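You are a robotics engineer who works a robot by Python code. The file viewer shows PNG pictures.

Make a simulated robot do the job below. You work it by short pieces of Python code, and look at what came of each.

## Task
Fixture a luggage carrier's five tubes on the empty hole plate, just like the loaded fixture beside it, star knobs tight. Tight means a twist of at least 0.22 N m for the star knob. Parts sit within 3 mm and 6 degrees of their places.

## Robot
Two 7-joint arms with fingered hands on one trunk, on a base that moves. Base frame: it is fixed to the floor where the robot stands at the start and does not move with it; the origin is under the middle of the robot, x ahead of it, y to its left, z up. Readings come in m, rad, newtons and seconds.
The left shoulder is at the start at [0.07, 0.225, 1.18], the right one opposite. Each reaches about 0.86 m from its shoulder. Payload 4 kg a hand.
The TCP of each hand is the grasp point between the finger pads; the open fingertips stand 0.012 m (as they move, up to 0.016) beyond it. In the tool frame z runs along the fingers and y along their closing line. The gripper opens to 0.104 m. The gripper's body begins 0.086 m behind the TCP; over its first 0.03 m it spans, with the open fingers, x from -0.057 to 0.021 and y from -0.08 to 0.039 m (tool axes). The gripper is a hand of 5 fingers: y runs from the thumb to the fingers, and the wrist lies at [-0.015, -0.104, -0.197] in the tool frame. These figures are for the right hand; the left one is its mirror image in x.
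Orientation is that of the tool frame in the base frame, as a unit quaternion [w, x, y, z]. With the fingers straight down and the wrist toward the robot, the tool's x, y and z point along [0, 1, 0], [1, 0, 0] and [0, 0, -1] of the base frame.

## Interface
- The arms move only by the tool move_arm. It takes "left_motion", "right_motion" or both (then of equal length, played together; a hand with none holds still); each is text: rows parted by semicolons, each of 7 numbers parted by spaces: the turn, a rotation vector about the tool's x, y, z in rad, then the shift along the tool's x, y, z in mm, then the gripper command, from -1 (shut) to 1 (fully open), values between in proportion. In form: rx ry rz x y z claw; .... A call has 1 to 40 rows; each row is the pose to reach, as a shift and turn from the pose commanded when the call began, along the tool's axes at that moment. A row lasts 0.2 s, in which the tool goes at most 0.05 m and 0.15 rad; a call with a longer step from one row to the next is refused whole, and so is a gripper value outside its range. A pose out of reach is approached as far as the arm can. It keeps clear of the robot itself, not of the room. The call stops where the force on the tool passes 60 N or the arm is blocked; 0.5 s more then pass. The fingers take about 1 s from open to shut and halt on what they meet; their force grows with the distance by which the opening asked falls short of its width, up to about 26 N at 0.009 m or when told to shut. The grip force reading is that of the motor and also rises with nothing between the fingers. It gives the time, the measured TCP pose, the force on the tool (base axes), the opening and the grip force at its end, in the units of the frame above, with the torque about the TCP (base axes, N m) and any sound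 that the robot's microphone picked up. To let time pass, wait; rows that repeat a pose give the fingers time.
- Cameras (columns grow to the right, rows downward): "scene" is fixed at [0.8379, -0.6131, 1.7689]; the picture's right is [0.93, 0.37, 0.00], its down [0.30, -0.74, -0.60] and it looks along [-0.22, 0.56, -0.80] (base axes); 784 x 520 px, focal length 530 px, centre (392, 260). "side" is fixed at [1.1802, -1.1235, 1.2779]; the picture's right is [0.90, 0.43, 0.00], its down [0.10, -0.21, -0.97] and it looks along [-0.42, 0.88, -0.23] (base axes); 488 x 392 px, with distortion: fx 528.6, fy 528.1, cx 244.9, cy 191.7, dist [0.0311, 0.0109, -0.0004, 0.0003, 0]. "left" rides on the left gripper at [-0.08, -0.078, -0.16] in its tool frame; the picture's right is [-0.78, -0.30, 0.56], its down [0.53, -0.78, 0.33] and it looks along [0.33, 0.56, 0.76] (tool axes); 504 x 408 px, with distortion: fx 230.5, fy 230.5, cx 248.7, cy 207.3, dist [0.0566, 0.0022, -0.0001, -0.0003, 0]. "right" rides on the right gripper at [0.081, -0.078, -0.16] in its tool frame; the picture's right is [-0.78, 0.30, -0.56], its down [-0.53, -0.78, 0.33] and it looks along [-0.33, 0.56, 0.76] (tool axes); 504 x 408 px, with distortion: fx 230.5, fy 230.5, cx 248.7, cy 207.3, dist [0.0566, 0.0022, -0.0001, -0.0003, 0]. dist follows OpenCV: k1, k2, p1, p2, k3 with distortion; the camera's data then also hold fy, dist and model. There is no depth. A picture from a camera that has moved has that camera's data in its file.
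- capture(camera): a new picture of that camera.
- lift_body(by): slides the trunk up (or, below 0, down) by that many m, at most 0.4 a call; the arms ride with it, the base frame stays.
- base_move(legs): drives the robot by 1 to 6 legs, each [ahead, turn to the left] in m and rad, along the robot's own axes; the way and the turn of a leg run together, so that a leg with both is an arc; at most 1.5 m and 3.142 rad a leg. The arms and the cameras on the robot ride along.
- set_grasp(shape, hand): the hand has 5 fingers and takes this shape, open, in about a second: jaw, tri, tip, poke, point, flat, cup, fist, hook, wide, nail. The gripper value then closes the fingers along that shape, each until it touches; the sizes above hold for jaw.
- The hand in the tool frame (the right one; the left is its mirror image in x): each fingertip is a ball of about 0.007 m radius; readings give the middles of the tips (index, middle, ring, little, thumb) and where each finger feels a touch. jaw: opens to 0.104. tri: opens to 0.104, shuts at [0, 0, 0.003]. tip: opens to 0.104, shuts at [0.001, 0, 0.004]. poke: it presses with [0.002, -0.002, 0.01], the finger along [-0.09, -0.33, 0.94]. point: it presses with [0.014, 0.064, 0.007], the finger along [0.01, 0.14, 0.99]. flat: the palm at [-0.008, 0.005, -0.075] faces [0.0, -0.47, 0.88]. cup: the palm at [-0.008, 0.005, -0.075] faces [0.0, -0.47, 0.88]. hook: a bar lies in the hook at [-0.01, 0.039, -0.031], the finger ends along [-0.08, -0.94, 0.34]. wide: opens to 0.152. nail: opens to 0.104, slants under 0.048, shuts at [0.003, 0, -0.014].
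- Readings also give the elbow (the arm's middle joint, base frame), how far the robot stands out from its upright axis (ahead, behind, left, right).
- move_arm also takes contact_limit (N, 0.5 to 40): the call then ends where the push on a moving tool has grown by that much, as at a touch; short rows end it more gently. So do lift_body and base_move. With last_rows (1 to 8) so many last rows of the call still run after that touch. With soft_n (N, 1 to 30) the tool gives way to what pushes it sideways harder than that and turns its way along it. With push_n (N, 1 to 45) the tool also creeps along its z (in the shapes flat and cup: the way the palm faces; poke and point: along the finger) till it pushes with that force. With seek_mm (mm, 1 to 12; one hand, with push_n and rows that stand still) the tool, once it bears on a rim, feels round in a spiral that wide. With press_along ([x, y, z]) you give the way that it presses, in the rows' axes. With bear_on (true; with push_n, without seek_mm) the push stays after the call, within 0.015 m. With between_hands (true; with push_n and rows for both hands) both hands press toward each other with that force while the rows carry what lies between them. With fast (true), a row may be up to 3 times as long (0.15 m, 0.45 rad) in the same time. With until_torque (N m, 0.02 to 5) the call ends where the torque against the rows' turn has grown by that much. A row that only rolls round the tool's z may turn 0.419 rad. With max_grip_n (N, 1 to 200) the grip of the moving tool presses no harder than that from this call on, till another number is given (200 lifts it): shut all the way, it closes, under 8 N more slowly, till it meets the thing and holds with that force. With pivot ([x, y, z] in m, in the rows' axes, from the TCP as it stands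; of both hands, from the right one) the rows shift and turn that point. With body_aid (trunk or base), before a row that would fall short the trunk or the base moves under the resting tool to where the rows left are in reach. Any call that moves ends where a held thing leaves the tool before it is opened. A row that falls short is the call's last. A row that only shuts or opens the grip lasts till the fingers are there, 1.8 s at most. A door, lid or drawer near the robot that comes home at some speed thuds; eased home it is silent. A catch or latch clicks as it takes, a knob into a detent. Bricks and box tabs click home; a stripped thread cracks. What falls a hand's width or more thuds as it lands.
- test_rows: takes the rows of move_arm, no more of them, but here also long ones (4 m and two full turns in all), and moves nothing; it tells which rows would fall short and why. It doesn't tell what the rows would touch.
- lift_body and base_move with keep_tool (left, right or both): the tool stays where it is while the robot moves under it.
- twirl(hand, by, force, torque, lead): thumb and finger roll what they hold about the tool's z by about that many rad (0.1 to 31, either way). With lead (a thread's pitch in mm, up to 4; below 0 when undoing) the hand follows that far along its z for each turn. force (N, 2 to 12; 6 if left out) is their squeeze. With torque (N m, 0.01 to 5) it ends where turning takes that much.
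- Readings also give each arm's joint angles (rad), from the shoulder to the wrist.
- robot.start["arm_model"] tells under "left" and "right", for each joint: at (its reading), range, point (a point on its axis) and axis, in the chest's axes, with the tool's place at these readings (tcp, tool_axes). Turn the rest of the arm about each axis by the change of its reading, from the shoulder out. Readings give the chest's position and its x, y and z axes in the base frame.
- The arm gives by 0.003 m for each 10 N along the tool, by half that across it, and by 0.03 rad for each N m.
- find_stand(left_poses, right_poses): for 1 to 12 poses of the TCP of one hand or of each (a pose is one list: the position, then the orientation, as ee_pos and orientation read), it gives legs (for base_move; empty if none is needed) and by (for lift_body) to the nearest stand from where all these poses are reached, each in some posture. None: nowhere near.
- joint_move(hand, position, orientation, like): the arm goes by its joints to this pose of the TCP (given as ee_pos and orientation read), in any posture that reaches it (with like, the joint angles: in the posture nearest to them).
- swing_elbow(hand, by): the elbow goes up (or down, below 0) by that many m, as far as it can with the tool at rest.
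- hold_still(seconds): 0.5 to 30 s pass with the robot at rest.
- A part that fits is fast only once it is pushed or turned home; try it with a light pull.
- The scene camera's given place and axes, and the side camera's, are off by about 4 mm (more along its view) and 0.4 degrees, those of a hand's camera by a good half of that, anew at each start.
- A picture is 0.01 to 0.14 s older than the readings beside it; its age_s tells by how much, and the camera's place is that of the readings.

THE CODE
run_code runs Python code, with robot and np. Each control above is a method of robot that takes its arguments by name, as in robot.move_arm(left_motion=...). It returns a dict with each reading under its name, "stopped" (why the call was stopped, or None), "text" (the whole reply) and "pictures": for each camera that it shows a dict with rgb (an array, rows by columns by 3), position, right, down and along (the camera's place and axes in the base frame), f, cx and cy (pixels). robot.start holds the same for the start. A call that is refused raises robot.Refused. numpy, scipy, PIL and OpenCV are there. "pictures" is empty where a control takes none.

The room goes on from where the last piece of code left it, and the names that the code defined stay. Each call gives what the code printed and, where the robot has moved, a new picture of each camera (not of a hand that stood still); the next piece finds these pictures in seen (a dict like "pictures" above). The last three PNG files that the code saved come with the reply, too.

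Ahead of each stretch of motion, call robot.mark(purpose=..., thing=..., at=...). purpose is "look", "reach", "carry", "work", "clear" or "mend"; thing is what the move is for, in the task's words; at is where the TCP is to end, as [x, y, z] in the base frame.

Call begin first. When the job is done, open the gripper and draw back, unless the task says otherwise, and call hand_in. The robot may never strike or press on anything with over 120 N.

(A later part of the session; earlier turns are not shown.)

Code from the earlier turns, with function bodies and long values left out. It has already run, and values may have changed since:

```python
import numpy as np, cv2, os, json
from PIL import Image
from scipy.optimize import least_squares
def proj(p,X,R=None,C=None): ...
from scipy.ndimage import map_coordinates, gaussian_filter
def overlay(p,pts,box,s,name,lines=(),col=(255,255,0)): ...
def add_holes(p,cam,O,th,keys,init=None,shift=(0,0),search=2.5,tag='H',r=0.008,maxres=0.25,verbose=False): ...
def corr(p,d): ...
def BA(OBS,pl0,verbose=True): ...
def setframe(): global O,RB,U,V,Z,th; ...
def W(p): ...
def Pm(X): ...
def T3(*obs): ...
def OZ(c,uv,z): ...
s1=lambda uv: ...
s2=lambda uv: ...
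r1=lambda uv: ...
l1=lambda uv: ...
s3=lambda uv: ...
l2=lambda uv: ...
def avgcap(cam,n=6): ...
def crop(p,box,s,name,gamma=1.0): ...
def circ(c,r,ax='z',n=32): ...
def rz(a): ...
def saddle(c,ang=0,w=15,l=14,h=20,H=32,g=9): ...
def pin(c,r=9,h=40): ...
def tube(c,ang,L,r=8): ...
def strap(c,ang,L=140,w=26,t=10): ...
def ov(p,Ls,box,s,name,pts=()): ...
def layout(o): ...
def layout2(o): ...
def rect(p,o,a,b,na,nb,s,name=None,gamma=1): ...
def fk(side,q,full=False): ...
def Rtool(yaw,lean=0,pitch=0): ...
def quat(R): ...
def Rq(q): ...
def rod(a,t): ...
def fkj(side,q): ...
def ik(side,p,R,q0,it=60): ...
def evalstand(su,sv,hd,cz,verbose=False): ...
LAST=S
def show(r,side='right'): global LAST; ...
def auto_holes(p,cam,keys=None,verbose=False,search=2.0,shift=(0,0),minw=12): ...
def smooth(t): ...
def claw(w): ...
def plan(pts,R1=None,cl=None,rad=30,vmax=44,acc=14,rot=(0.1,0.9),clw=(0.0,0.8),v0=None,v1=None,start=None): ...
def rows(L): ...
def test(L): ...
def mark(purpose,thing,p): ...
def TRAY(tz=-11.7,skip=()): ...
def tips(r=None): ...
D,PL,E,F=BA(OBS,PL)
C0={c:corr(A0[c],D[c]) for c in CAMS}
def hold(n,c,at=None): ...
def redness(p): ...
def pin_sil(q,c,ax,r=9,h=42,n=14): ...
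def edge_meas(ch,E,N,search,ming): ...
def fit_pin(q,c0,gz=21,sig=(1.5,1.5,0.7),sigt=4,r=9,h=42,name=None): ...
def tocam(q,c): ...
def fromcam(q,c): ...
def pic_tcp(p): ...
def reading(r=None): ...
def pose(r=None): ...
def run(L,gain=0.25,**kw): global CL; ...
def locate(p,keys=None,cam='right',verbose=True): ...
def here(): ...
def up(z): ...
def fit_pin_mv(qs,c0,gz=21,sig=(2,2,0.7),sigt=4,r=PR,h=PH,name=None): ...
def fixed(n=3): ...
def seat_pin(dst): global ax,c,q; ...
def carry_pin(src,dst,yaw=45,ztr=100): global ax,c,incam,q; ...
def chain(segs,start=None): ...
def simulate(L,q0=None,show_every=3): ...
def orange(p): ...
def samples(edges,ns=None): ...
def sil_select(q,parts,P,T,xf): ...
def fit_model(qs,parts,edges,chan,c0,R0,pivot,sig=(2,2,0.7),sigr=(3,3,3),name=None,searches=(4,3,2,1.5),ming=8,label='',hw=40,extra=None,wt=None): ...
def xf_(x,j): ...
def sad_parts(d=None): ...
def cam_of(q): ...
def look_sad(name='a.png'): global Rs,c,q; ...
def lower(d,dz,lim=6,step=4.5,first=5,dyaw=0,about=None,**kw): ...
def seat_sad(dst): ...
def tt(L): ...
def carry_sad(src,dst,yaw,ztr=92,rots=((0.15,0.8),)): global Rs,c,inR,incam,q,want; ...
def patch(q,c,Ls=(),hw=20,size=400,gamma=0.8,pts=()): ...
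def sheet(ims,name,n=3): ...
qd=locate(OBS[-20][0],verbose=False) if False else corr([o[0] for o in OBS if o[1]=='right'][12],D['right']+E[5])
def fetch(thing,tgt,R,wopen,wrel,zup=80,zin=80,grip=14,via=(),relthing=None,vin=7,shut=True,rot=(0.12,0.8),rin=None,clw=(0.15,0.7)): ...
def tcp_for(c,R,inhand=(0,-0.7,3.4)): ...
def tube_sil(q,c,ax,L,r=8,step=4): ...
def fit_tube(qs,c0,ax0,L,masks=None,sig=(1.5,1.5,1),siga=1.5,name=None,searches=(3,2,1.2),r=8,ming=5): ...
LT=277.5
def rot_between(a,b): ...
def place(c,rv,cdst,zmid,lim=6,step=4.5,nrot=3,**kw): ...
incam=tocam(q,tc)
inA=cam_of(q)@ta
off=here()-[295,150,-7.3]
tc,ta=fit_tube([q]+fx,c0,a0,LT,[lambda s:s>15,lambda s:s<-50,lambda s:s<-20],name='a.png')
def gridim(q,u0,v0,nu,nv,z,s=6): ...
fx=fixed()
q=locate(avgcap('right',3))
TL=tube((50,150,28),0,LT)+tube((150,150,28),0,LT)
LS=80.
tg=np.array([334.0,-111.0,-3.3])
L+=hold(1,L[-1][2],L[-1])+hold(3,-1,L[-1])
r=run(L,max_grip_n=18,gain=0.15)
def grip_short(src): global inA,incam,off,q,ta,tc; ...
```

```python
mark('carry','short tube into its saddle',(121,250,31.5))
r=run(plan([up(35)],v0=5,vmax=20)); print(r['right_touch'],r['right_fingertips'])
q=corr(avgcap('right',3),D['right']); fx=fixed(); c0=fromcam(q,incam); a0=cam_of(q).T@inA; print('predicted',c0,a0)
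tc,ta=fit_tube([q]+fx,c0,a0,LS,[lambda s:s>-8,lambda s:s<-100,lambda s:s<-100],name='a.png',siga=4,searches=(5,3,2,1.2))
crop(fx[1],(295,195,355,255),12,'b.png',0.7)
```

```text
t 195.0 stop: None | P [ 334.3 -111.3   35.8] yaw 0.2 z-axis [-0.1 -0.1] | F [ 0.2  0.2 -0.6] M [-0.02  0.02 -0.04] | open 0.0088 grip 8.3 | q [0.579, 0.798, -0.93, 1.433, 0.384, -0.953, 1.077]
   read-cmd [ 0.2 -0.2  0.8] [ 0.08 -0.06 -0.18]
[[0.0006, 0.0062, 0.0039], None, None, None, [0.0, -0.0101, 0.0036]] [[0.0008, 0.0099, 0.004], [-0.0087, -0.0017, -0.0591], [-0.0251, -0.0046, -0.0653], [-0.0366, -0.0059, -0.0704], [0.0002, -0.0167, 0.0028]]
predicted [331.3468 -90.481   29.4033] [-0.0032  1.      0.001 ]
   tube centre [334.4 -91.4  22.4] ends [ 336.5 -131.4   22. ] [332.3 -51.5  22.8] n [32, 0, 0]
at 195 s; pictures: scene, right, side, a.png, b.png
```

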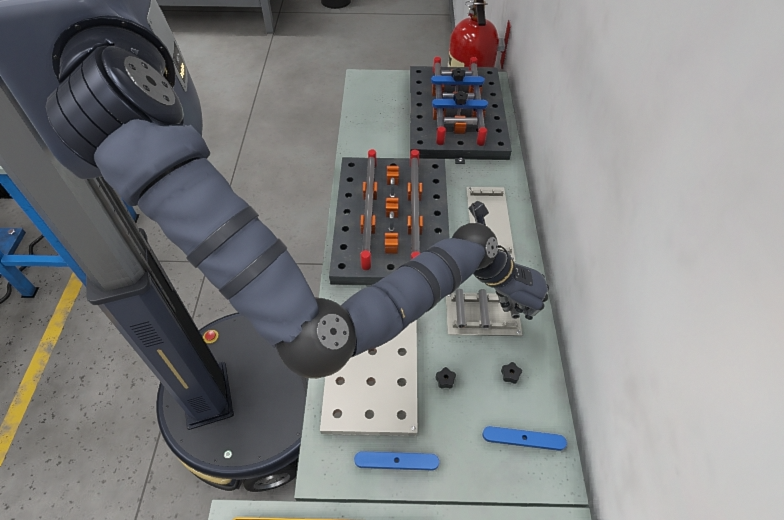

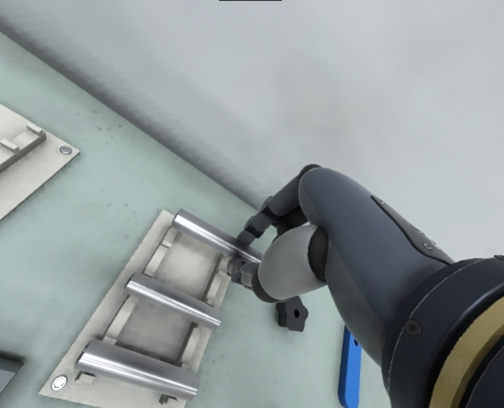

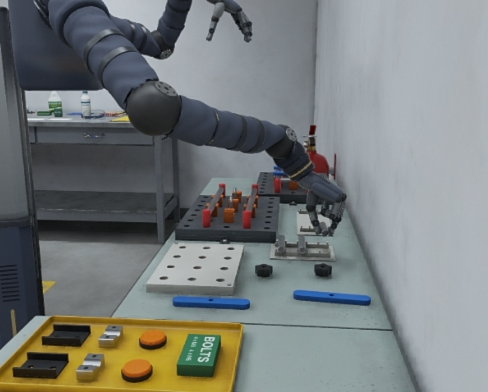

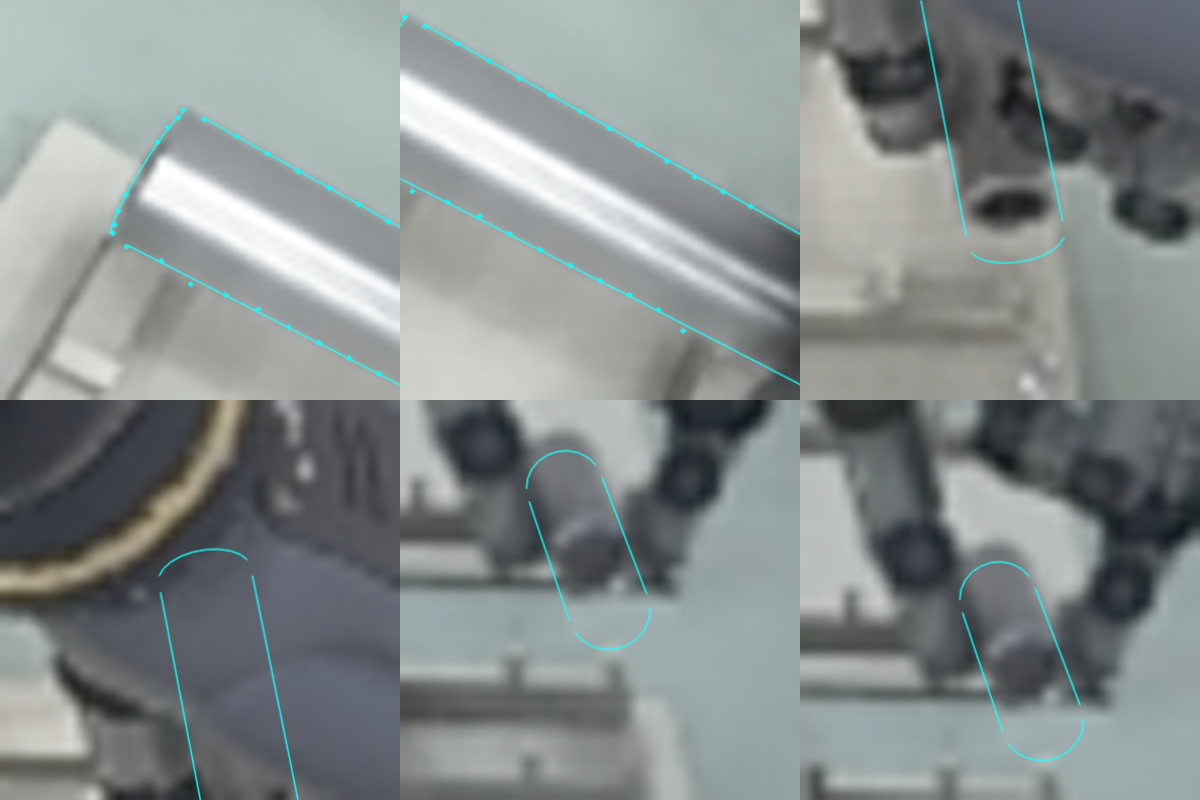

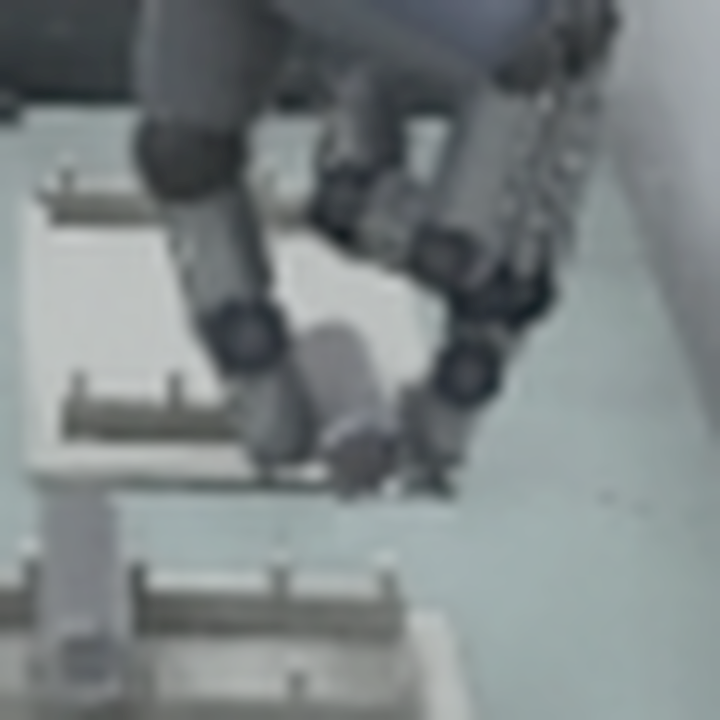

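```python
import inspect
def fit_tube(qs,c0,ax0,L,masks=None,sig=(1.5,1.5,1),siga=1.5,name=None,searches=(3,2,1.2),r=8,ming=5,piv=0):
    c0=np.array(c0,float); ax0=np.array(ax0,float); ax0/=np.linalg.norm(ax0); e1=np.cross([0,0,1.],ax0); e1/=np.linalg.norm(e1); e2=np.cross(ax0,e1); g0=c0+piv*ax0
    def model(x): a=ax0+np.radians(x[3])*e1+np.radians(x[4])*e2; a=a/np.linalg.norm(a); return g0+x[:3]-piv*a,a
    x=np.zeros(6); ims=[[gaussian_filter(q['rgb'][...,k].astype(float),0.5) for k in range(3)] for q in qs]
    for search in searches:
        ms=[]
        for i,q in enumerate(qs):
            c,a=model(x); P,Tn,S_=tube_sil(q,c,a,L,r+x[5],3); E_=proj(q,W(P)); t=proj(q,W(P+.1*Tn))-E_; N=np.c_[t[:,1],-t[:,0]]; N/=np.linalg.norm(N,axis=1)[:,None]
            sr=search if q['f']<300 else min(search,1.0); s=np.arange(-sr,sr+.01,.1); Q=E_[:,None]+s[None,:,None]*N[:,None]
            G=np.sqrt(sum((np.gradient(map_coordinates(ch,[Q[...,1],Q[...,0]],order=3,mode='nearest'),axis=1)*10)**2 for ch in ims[i])/3)
            k=G.argmax(1); H_,W_=q['rgb'].shape[:2]; w=(G.max(1)>ming)&(k>0)&(k<len(s)-1)&(E_[:,0]>3)&(E_[:,0]<W_-3)&(E_[:,1]>3)&(E_[:,1]<H_-3)
            if masks and masks[i] is not None: w&=masks[i](S_)
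            ms.append((w,N,E_+s[k][:,None]*N,np.where(np.abs(S_)==L/2,0.4,0.5)))
        def f(x): return np.concatenate([(((proj(q,W(tube_sil(q,*model(x),L,r+x[5],3)[0]))-M_)*N).sum(1)/sg)[w] for q,(w,N,M_,sg) in zip(qs,ms)]+[x[:3]/np.array(sig),x[3:5]/siga,x[5:]/0.3])
        nd=sum(m[0].sum() for m in ms)
        def loss(z):
            out=np.array([np.log1p(z),1/(1+z),-1/(1+z)**2]); out[:,nd:]=np.array([z[nd:],np.ones(6),np.zeros(6)]); return out
        x=least_squares(f,x,loss=loss).x
    c,a=model(x)
    if name:
        out=[]
        for i,q in enumerate(qs):
            P=tube_sil(q,c,a,L,r,3)[0]
            hw=48 if q['f']<300 else 24; m=proj(q,W(c))[0].round().astype(int); H_,W_=q['rgb'].shape[:2]; m=np.clip(m,hw,[W_-hw,H_-hw])
            overlay(q,ms[i][2][ms[i][0]],(m[0]-hw,m[1]-hw,m[0]+hw,m[1]+hw),480//2//hw,'t.tmp.png',[proj(q,W(P[j:j+10])) for j in(len(P)-20,len(P)-10)]+[proj(q,W(P[j*(len(P)-20)//2:(j+1)*(len(P)-20)//2])) for j in(0,1)],col=(0,255,255))
            out.append((255*(cv2.resize(np.array(Image.open('t.tmp.png')),(480,480))/255.)**0.75).astype(np.uint8)); os.remove('t.tmp.png')
        sheet(out,name,len(out))
    print('   tube centre',c.round(1),'ends',(c-a*L/2).round(1),(c+a*L/2).round(1),'n',[int(m[0].sum()) for m in ms],'dr',x[5].round(2))
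    return c,a
fit_tube([q],c0,a0,LS,[lambda s:s>-8],name='a.png',siga=4,sig=(.7,.7,.4),piv=-21)
fit_tube([q]+fx,c0+[1,0.5,2],a0,LS,[lambda s:s>-8,lambda s:s<-30,lambda s:np.abs(s)>38],name='b.png',siga=4,sig=(1,1,1),piv=-21)
print(pic_tcp(q),here())
```

```text
tube centre [331.2 -90.6  29.4] ends [ 332.9 -130.6   29.5] [329.4 -50.6  29.3] n [38] dr -0.35
   tube centre [333.5 -91.2  32.4] ends [ 332.7 -131.2   33.2] [334.4 -51.2  31.6] n [14, 16, 6] dr -0.29
[ 331.9848 -113.1836   34.9381] [ 334.0977 -111.083    35.1922]
at 195 s; pictures: a.png, b.png
```

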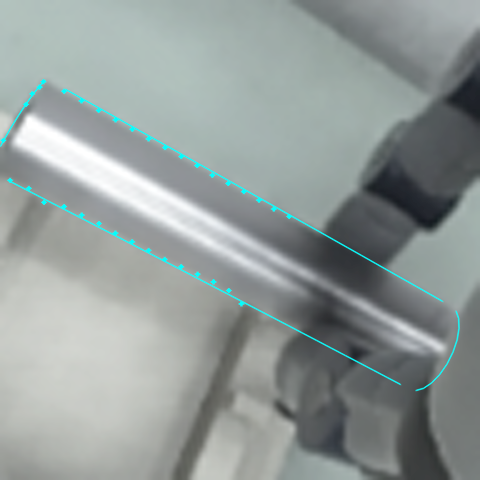

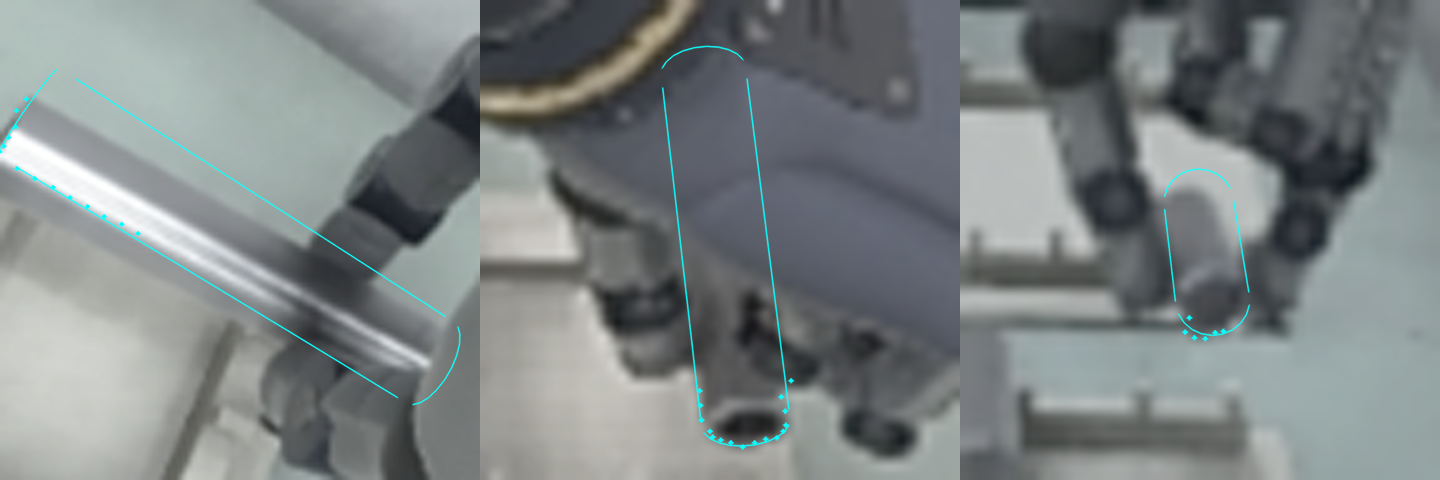

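```python
def carry_short(dst,ztr=90,first=True):
    d=np.array([dst[0],dst[1],0])+rz(90)@[off[0],off[1],0]
    pts=([up(ztr)] if first else [(here()[0]-20,here()[1]+20,ztr)])+[d+[0,0,ztr],d+[0,0,50+off[2]]]
    L=plan(pts,Rtool(90),rad=[ztr-25,22],v0=6 if first else 12,v1=8,rot=(0.15,0.85)); t=tt(L); assert t.startswith('every'),t
    mark('carry','short tube into its saddle',d+[0,0,28+off[2]])
    run(L); look_short()
def look_short(name='a.png'):
    global q,fx,tc,ta
    q=locate(avgcap('right',3)); fx=fixed(4); c0=fromcam(q,incam); a0=cam_of(q).T@inA; print('   predicted',c0.round(1),a0.round(3))
    tc,ta=fit_tube([q],c0,a0,LS,[lambda s:s>-8],siga=2,sig=(.5,.5,.3),piv=-21)
    tc,ta=fit_tube([q,fx[1]],tc,ta,LS,[lambda s:s>-8,lambda s:s>-5],name=name,siga=3,sig=(.7,.7,.5),piv=-21,searches=(2,1.5,1.2))
carry_short((100,250),first=False)
m=proj(fx[1],W(tc))[0].astype(int); crop(fx[1],(m[0]-30,m[1]-25,m[0]+30,m[1]+25),16,'b.png',0.7)
```

```text
t 199.4 stop: None | P [120.7 250.6  53.1] yaw 89.8 z-axis [ 0.1 -0.1] | F [ 0.9 -0.2 -0.2] M [-0.02 -0.02  0.02] | open 0.0082 grip 8.2 | q [0.892, 0.264, -1.377, 1.335, 1.075, -0.787, -0.234]
   read-cmd [-0.5  0.3 -1.4] [ 0.13 -0.09  0.17]
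   holes 5 rms 0.04 pic tcp [124.5 250.5  54.1] -> [124.  249.3  54.5]
   predicted [101.3 248.9  48.9] [-1.     0.005  0.001]
   tube centre [101.4 248.9  48.4] ends [141.3 249.7  49.5] [ 61.4 248.1  47.4] n [40] dr 0.1
   tube centre [101.3 249.3  47.9] ends [141.2 249.6  50.3] [ 61.3 248.9  45.5] n [40, 36] dr 0.12
at 199 s; pictures: scene, right, side, a.png, b.png
```

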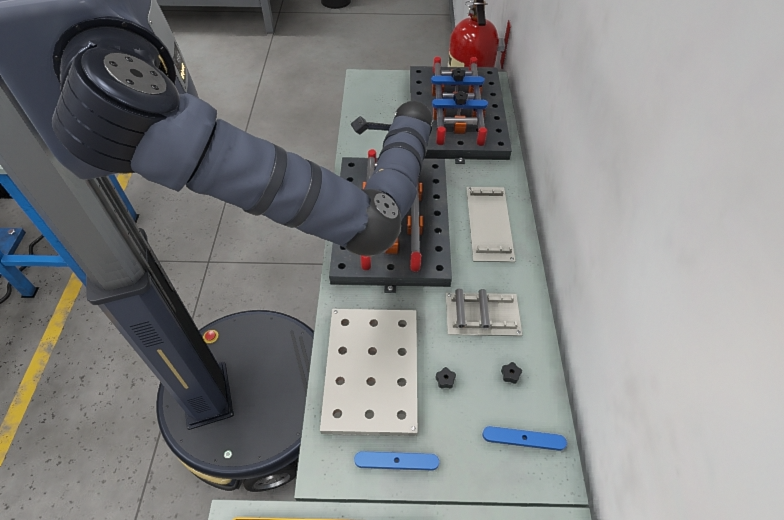

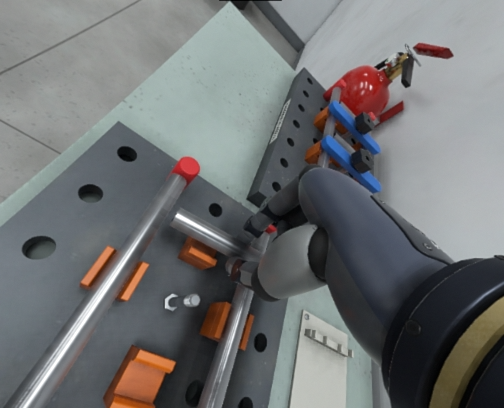

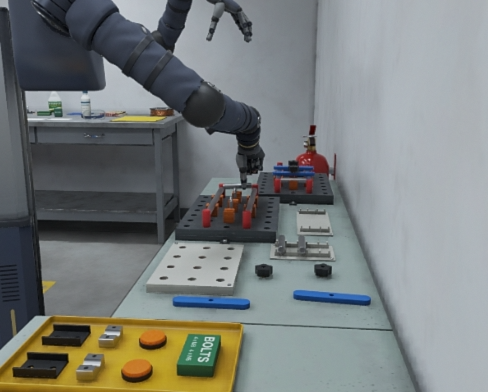

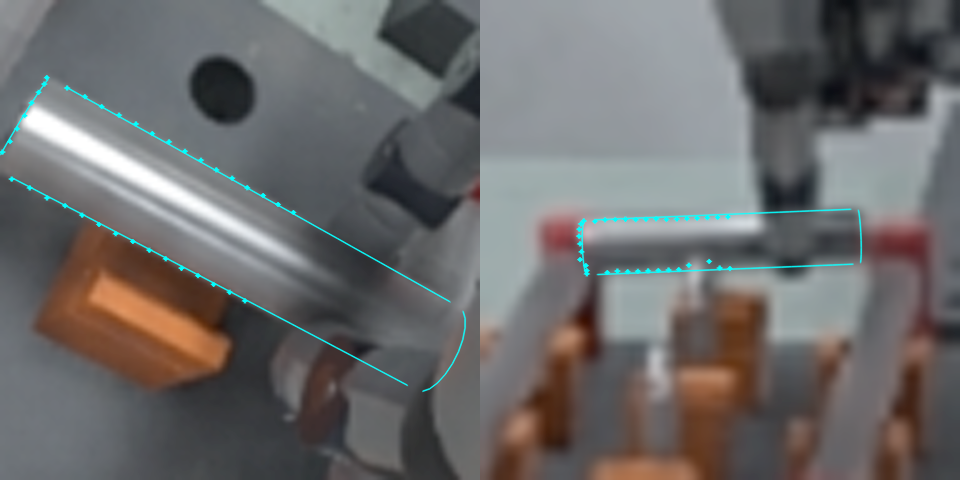

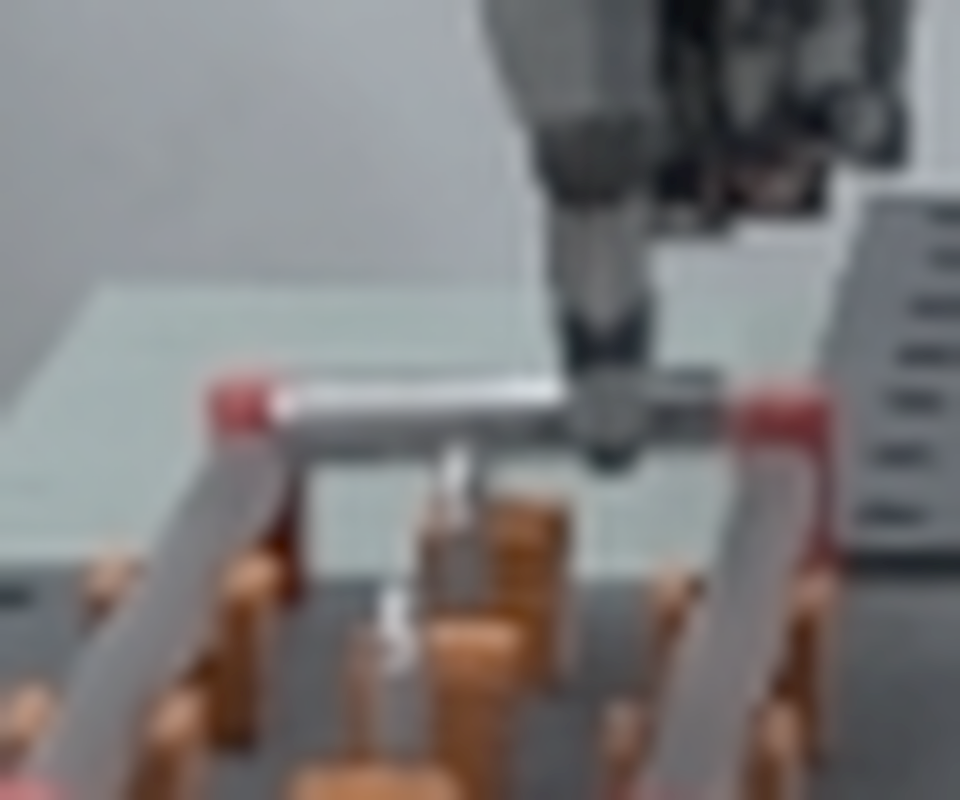

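```python
for u in(50,150): fit_tube([q],(u,150,28),(0,1,0),LT,[(lambda s:(s>-40)) if u==50 else (lambda s:(s>-40)&(s<70))],sig=(1.5,1.5,.05),siga=0.3,searches=(2,1.2))
def seat_short(dst,zmid=45):
    global q,fx,tc,ta
    rv=rot_between(ta,np.array([-1.,0,0]))*0.9
    assert np.linalg.norm(rv)<0.2 and np.hypot(*(tc[:2]-dst))<5
    r=place(tc,rv,(dst[0]+0.2,dst[1],27.4),zmid,lim=4,nrot=2,step=4)
    q=locate(avgcap('right',3)); c0=fromcam(q,incam); print('   predicted',c0.round(1))
    tc,ta=fit_tube([q],(dst[0],dst[1],28.1),(-1,0,0),LS,[lambda s:s>-8],name='b.png',siga=1,sig=(1.5,1,.3),piv=-21)
seat_short((100,250))
```

```text
tube centre [ 49.7 150.4  28. ] ends [50.4 11.7 27.9] [ 49.  289.2  28.1] n [87] dr 0.03
   tube centre [149.9 150.   28. ] ends [150.   11.2  28.1] [149.7 288.7  27.9] n [46] dr 0.09
t 201.4 stop: None | P [121.4 251.8  32.2] yaw 89.3 z-axis [-3.1  0.3] | F [-0.   0.8  0.2] M [ 0.02 -0.03 -0.02] | open 0.0082 grip 7.9 | q [0.876, 0.239, -1.386, 1.237, 1.18, -0.744, -0.325]
   read-cmd [ 1.1  0.8 -0.4] [-0.36  0.02  0.12]
   holes 5 rms 0.03 pic tcp [124.4 250.8  33.4] -> [123.9 250.2  33.4]
   predicted [101.  250.   29.1]
   tube centre [101.1 249.8  28.1] ends [141.1 249.6  28.1] [ 61.1 249.9  28. ] n [40] dr 0.25
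at 201 s; pictures: scene, right, side, b.png
```

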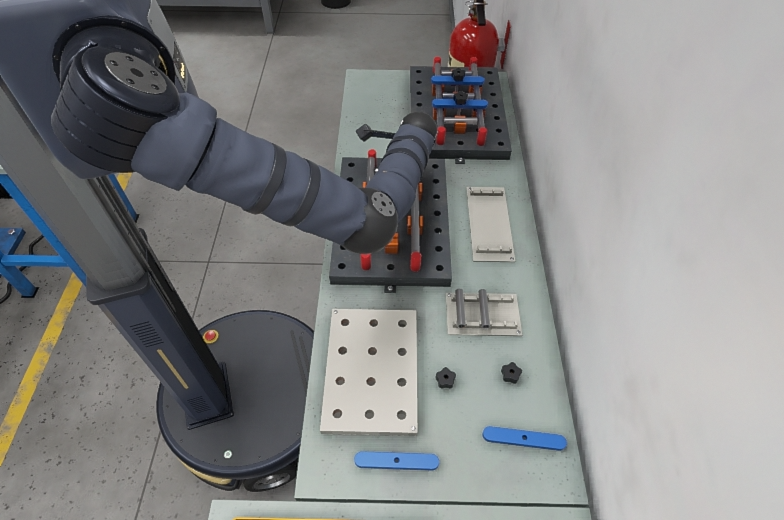

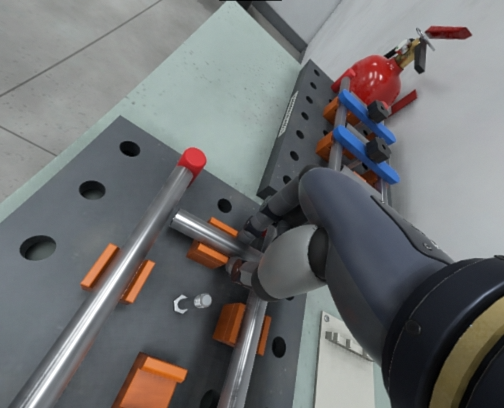

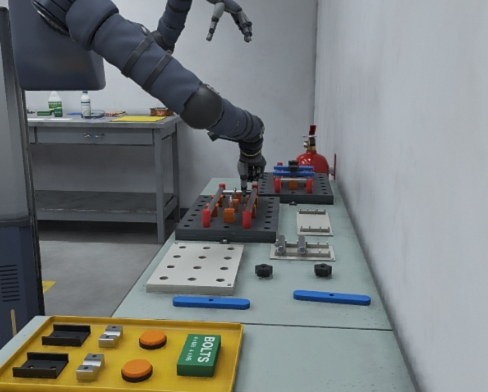

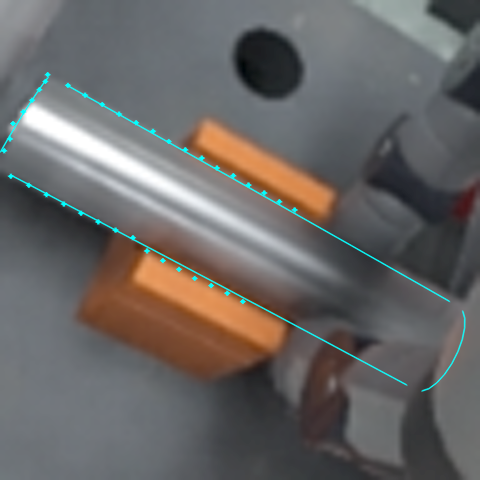

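```python
fetch('short tube in the rack',(284.2,-111.5,-3.3),0,28,26,relthing='short tube',zup=82,zin=72,grip=18,rin=45,rot=(0.14,0.75))
grip_short(np.array([283.8,-89.7,-8])); assert LAST['right_touch'][0] and LAST['right_touch'][4]
carry_short((100,150))
for u,v in[(101,250)]: fit_tube([q,fx[1]],(u,v,28),(-1,0,0),LS,[lambda s:s>-20,lambda s:s>100],name='c.png',siga=1,sig=(1.5,1,.2))
```

```text
t 202.9 stop: None | P [121.5 251.8  32.1] yaw 89.3 z-axis [-3.1  0.3] | F [-0.1  0.5 -0.2] M [-0.05 -0.   -0.02] | open 0.0299 grip 0.1 | q [0.876, 0.239, -1.384, 1.236, 1.18, -0.744, -0.325]
   read-cmd [ 0.8  0.7 -0.4] [-0.27  0.01  0.09]
t 209.2 stop: None | P [ 286.3 -111.8   -2.5] yaw -0.0 z-axis [ 0.2 -0. ] | F [ 0.8 -1.2  1.7] M [ 0.   -0.02  0.01] | open 0.012 grip 7.6 | q [0.464, 0.815, -0.962, 1.518, 0.248, -0.939, 1.232]
   read-cmd [ 2.1 -0.3  0.8] [-0.16 -0.03  0.04]
   touch [[0.001, 0.0068, 0.0048], None, None, None, [0.0003, -0.0107, 0.0038]] [[0.0009, 0.0107, 0.004], [-0.0072, -0.0026, -0.0518], [-0.0252, -0.0068, -0.0599], [-0.0363, -0.0071, -0.067], [-0.0002, -0.0163, 0.0029]]
   tube centre [283.2 -89.3  -8. ] ends [ 283.2 -129.3   -8. ] [283.3 -49.3  -8. ] n [36] dr -0.12
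   off [  0.7195 -21.8377   4.8153] pic tcp - tube [  0.2 -23.    8. ]
t 213.8 stop: None | P [121.4 150.9  55. ] yaw 89.9 z-axis [ 0.2 -0. ] | F [-0.5 -0.2 -0.2] M [0.01 0.03 0.03] | open 0.0146 grip 8.0 | q [0.831, 0.555, -1.365, 1.604, 1.103, -0.761, -0.269]
   read-cmd [-0.4  0.2  0.2] [ 0.04 -0.23  0.06]
   holes 5 rms 0.04 pic tcp [124.1 150.7  56.2] -> [124.5 149.6  55.2]
   predicted [101.5 149.4  47.2] [-1.     0.003 -0.   ]
   tube centre [101.7 148.7  46.4] ends [141.6 150.7  48. ] [ 61.7 146.7  44.8] n [40] dr 0.1
   tube centre [101.7 148.7  46.6] ends [141.6 151.   48. ] [ 61.8 146.5  45.2] n [40, 18] dr 0.08
   tube centre [101.7 251.1  28. ] ends [141.7 250.9  28. ] [ 61.7 251.3  28. ] n [43, 0] dr -0.61
at 214 s; pictures: scene, right, side, b.png, a.png, c.png
```

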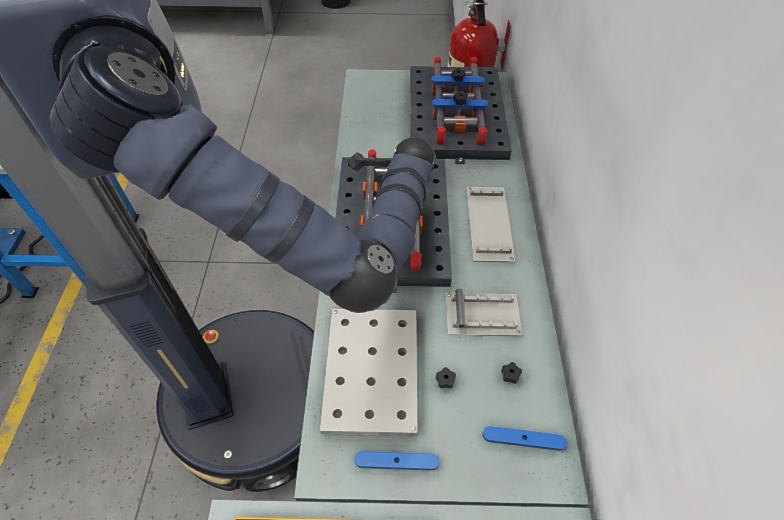

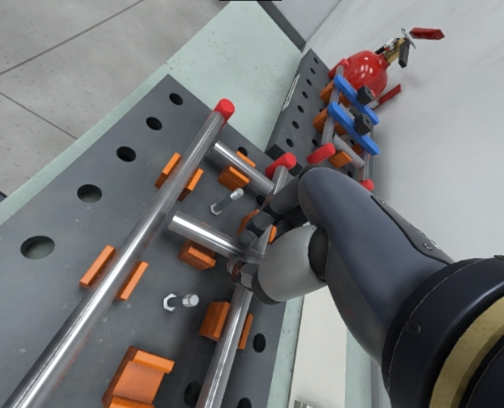

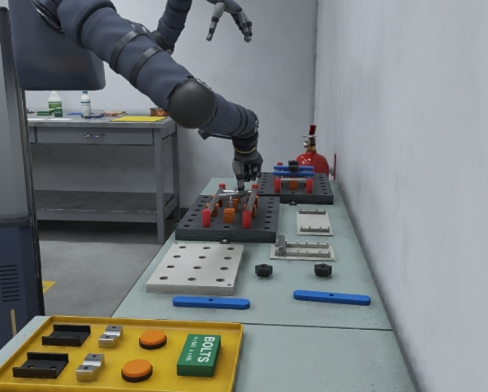

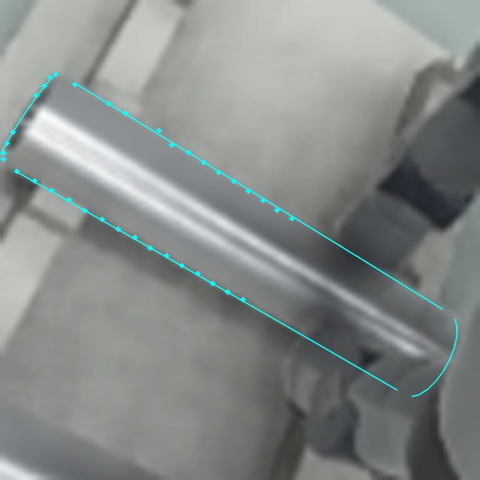

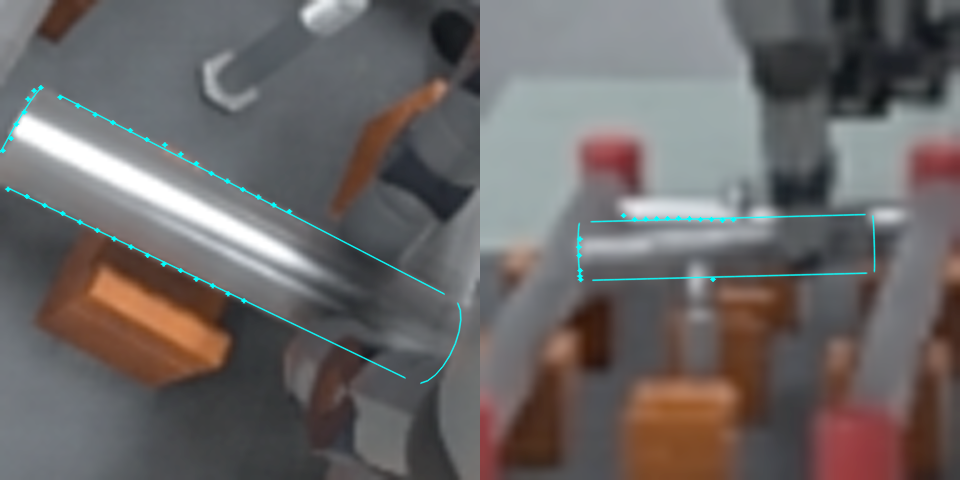

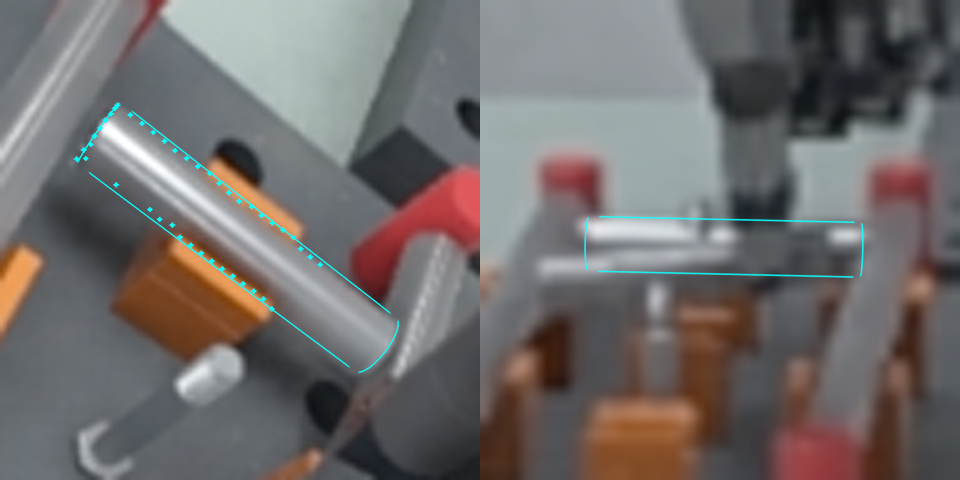

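```python
im=rect(fx[1],(50,149,70),(1,0,0),(0,0,-1),110,45,10,'b.png',gamma=0.8)
g=im.astype(float).mean(2)
for u in range(64,114,6):
    col=g[:,int((u-50)*10)-20:int((u-50)*10)+20].mean(1); pk=[(round(70-k/10,1),int(col[k])) for k in range(1,len(col)-1) if col[k]>col[k-1] and col[k]>=col[k+1] and col[k]>150]; print(u,pk)
c0=fromcam(q,incam); piv_pt=c0+[21,0,0.7]
for dr in(4,5.5,7):
    a0=np.array([-np.cos(np.radians(dr)),0,-np.sin(np.radians(dr))])
    fit_tube([q],piv_pt+21*a0,a0,LS,[lambda s:s>-8],siga=np.array([3,0.1]),sig=(.7,.7,.2),piv=-21,searches=(4,3,2,1.2))
```

```text
64 [(46.1, 178)]
70 [(46.3, 179)]
76 [(56.9, 217), (46.6, 182)]
82 [(69.3, 160), (68.9, 160), (67.8, 160), (56.9, 224), (48.0, 161)]
88 [(69.8, 160), (69.6, 160), (57.0, 218), (49.2, 173)]
94 [(69.1, 159), (68.1, 160), (56.6, 217), (49.6, 169), (37.7, 162)]
100 [(67.8, 158), (56.0, 204), (50.1, 174)]
106 [(50.7, 159)]
112 [(55.7, 194)]
   tube centre [101.6 148.8  46.4] ends [141.4 150.4  49.2] [ 61.7 147.1  43.7] n [40] dr 0.11
   tube centre [101.5 149.   45.9] ends [141.3 150.2  49.7] [ 61.7 147.8  42.1] n [40] dr 0.13
   tube centre [101.4 149.2  45.4] ends [141.1 150.   50.2] [ 61.7 148.5  40.5] n [40] dr 0.17
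at 214 s; pictures: b.png
```

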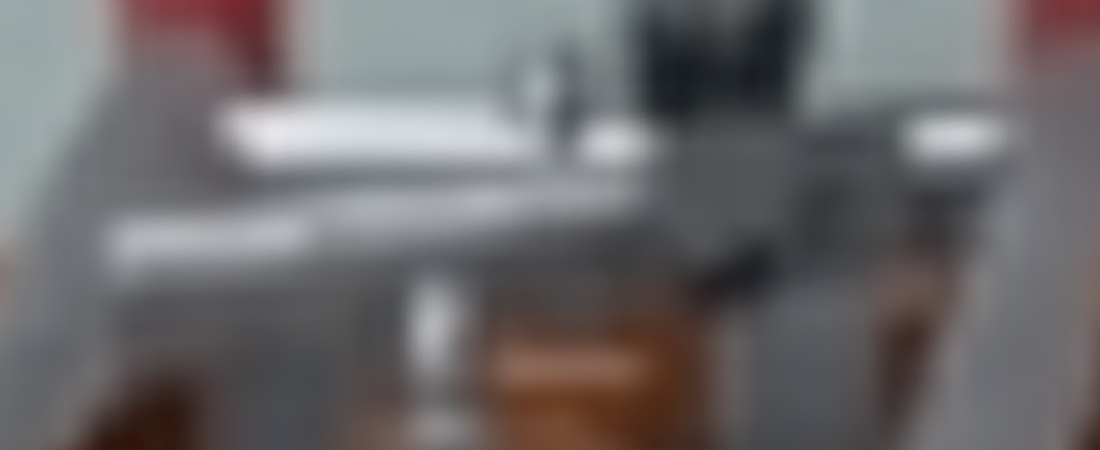

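```python
tc=np.array([101.4,149.2,45.4]); ta=np.array([61.7,148.5,40.5])-np.array([141.1,150.,50.2]); ta/=np.linalg.norm(ta)
seat_short((100,150),zmid=43.5)
```

```text
t 215.7 stop: None | P [121.  151.4  33.9] yaw 88.9 z-axis [-6.2  0. ] | F [ 0.5  0.4 -0.5] M [ 0.01 -0.    0.  ] | open 0.0146 grip 7.6 | q [0.831, 0.52, -1.374, 1.475, 1.293, -0.744, -0.389]
   read-cmd [-0.4  0.2 -0.7] [ 0.03 -0.03  0.09]
   holes 6 rms 0.05 pic tcp [124.8 151.7  34.9] -> [124.7 150.1  34.6]
   predicted [100.9 150.4  29.2]
   tube centre [100.9 149.7  28.2] ends [140.9 149.2  28. ] [ 60.9 150.1  28.4] n [38] dr 0.23
at 216 s; pictures: scene, right, side, b.png
```

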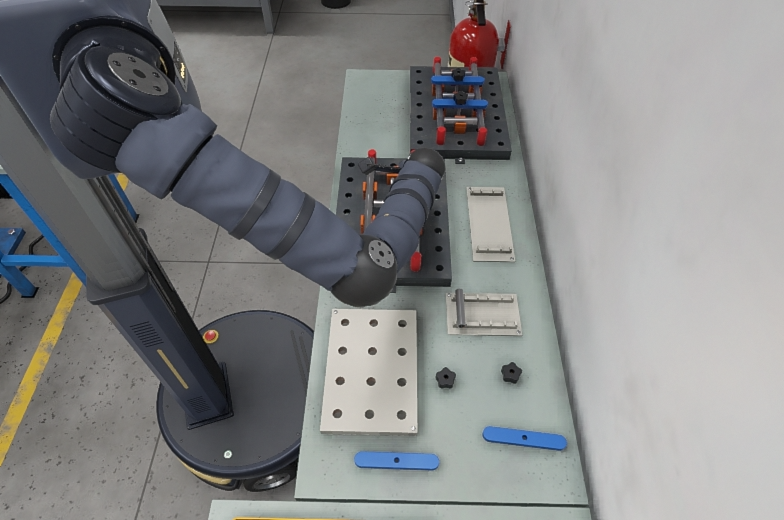

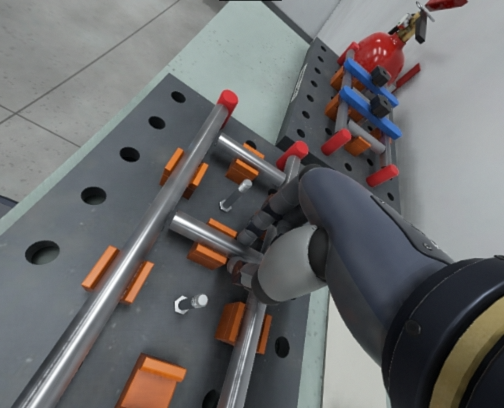

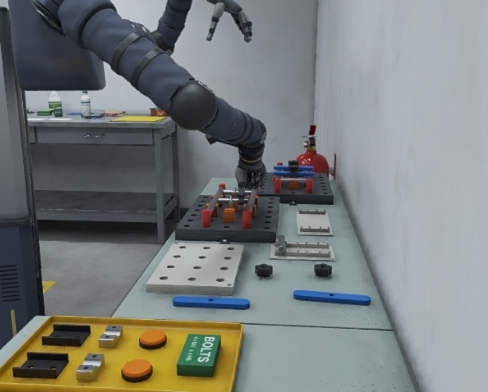

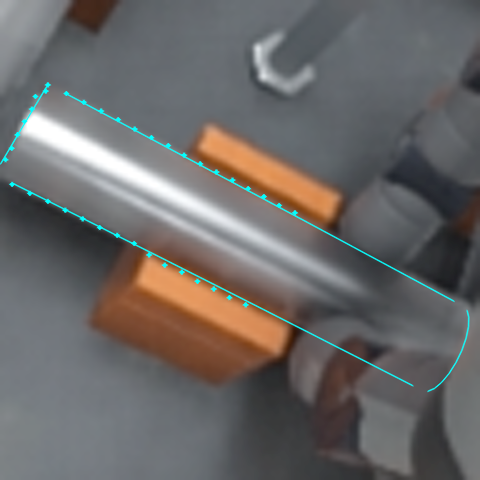

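```python
fetch('short tube in the rack',(237.6,-110.7,-4.0),0,28,26,relthing='short tube',zup=82,zin=72,grip=18,rin=45,rot=(0.16,0.75))
grip_short(np.array([237.6,-89.8,-8])); assert LAST['right_touch'][0] and LAST['right_touch'][4]
carry_short((100,50),ztr=85)
im=rect(fx[1],(50,49,70),(1,0,0),(0,0,-1),110,45,10,'c.png',gamma=0.8); g=im.astype(float).mean(2)
for u in range(64,114,6):
    col=g[:,int((u-50)*10)-20:int((u-50)*10)+20].mean(1); pk=[(round(70-k/10,1),int(col[k])) for k in range(1,len(col)-1) if col[k]>col[k-1] and col[k]>=col[k+1] and col[k]>140]; print(u,pk)
```

```text
t 217.2 stop: None | P [121.1 151.2  33.9] yaw 88.9 z-axis [-6.2 -0.1] | F [-1.1 -0.3 -0.6] M [-0.   -0.01  0.02] | open 0.0274 grip 0.0 | q [0.831, 0.52, -1.374, 1.475, 1.292, -0.745, -0.387]
   read-cmd [-0.3 -0.1 -0.5] [ 0.13 -0.    0.08]
t 223.5 stop: None | P [ 235.9 -109.6   -3. ] yaw 0.0 z-axis [ 0.2 -0. ] | F [-1.6  0.9 -0.3] M [ 0.01  0.03 -0.04] | open 0.01 grip 12.2 | q [0.377, 0.866, -0.979, 1.672, 0.161, -0.997, 1.347]
   read-cmd [-1.7  1.1  1. ] [-0.16 -0.03 -0.05]
   touch [[0.0011, 0.0082, 0.0034], None, None, None, [0.0002, -0.0081, 0.0027]] [[0.0014, 0.0117, 0.0047], [-0.0082, -0.0027, -0.0558], [-0.0245, -0.0062, -0.0634], [-0.0361, -0.0063, -0.0686], [0.0006, -0.0132, 0.0034]]
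   tube centre [239.  -90.1  -8. ] ends [ 239.2 -130.1   -7.9] [238.8 -50.1  -8.1] n [34] dr -0.13
   off [ -0.2589 -20.7332   4.1453] pic tcp - tube [ -1.9 -21.6   6.3]
t 227.9 stop: None | P [121.1  49.9  54.4] yaw 90.2 z-axis [ 0.1 -0.1] | F [-0.2  0.2 -0.5] M [-0.03  0.01 -0.01] | open 0.0102 grip 8.3 | q [0.803, 0.841, -1.398, 1.77, 1.232, -0.667, -0.405]
   read-cmd [0.4 0.2 0.2] [ 0.13 -0.09 -0.17]
   holes 10 rms 0.06 pic tcp [123.8  48.8  53.8] -> [123.4  47.9  54.8]
   predicted [101.8  49.8  48.5] [-1.    -0.003 -0.002]
   tube centre [102.4  50.8  48.4] ends [142.4  51.3  49.1] [62.4 50.3 47.8] n [40] dr 0.1
   tube centre [102.4  51.   48.4] ends [142.4  51.7  49.4] [62.4 50.3 47.4] n [40, 31] dr 0.1
64 [(50.1, 166)]
70 [(50.7, 171)]
76 [(58.0, 213), (51.3, 180)]
82 [(58.1, 223), (51.9, 188)]
88 [(58.2, 221), (52.6, 190)]
94 [(58.3, 217), (52.9, 186)]
100 [(58.2, 211), (53.1, 183)]
106 [(63.1, 155), (58.2, 149), (57.5, 148), (56.4, 147), (53.5, 176)]
112 []
at 228 s; pictures: scene, right, side, b.png, a.png, c.png
```

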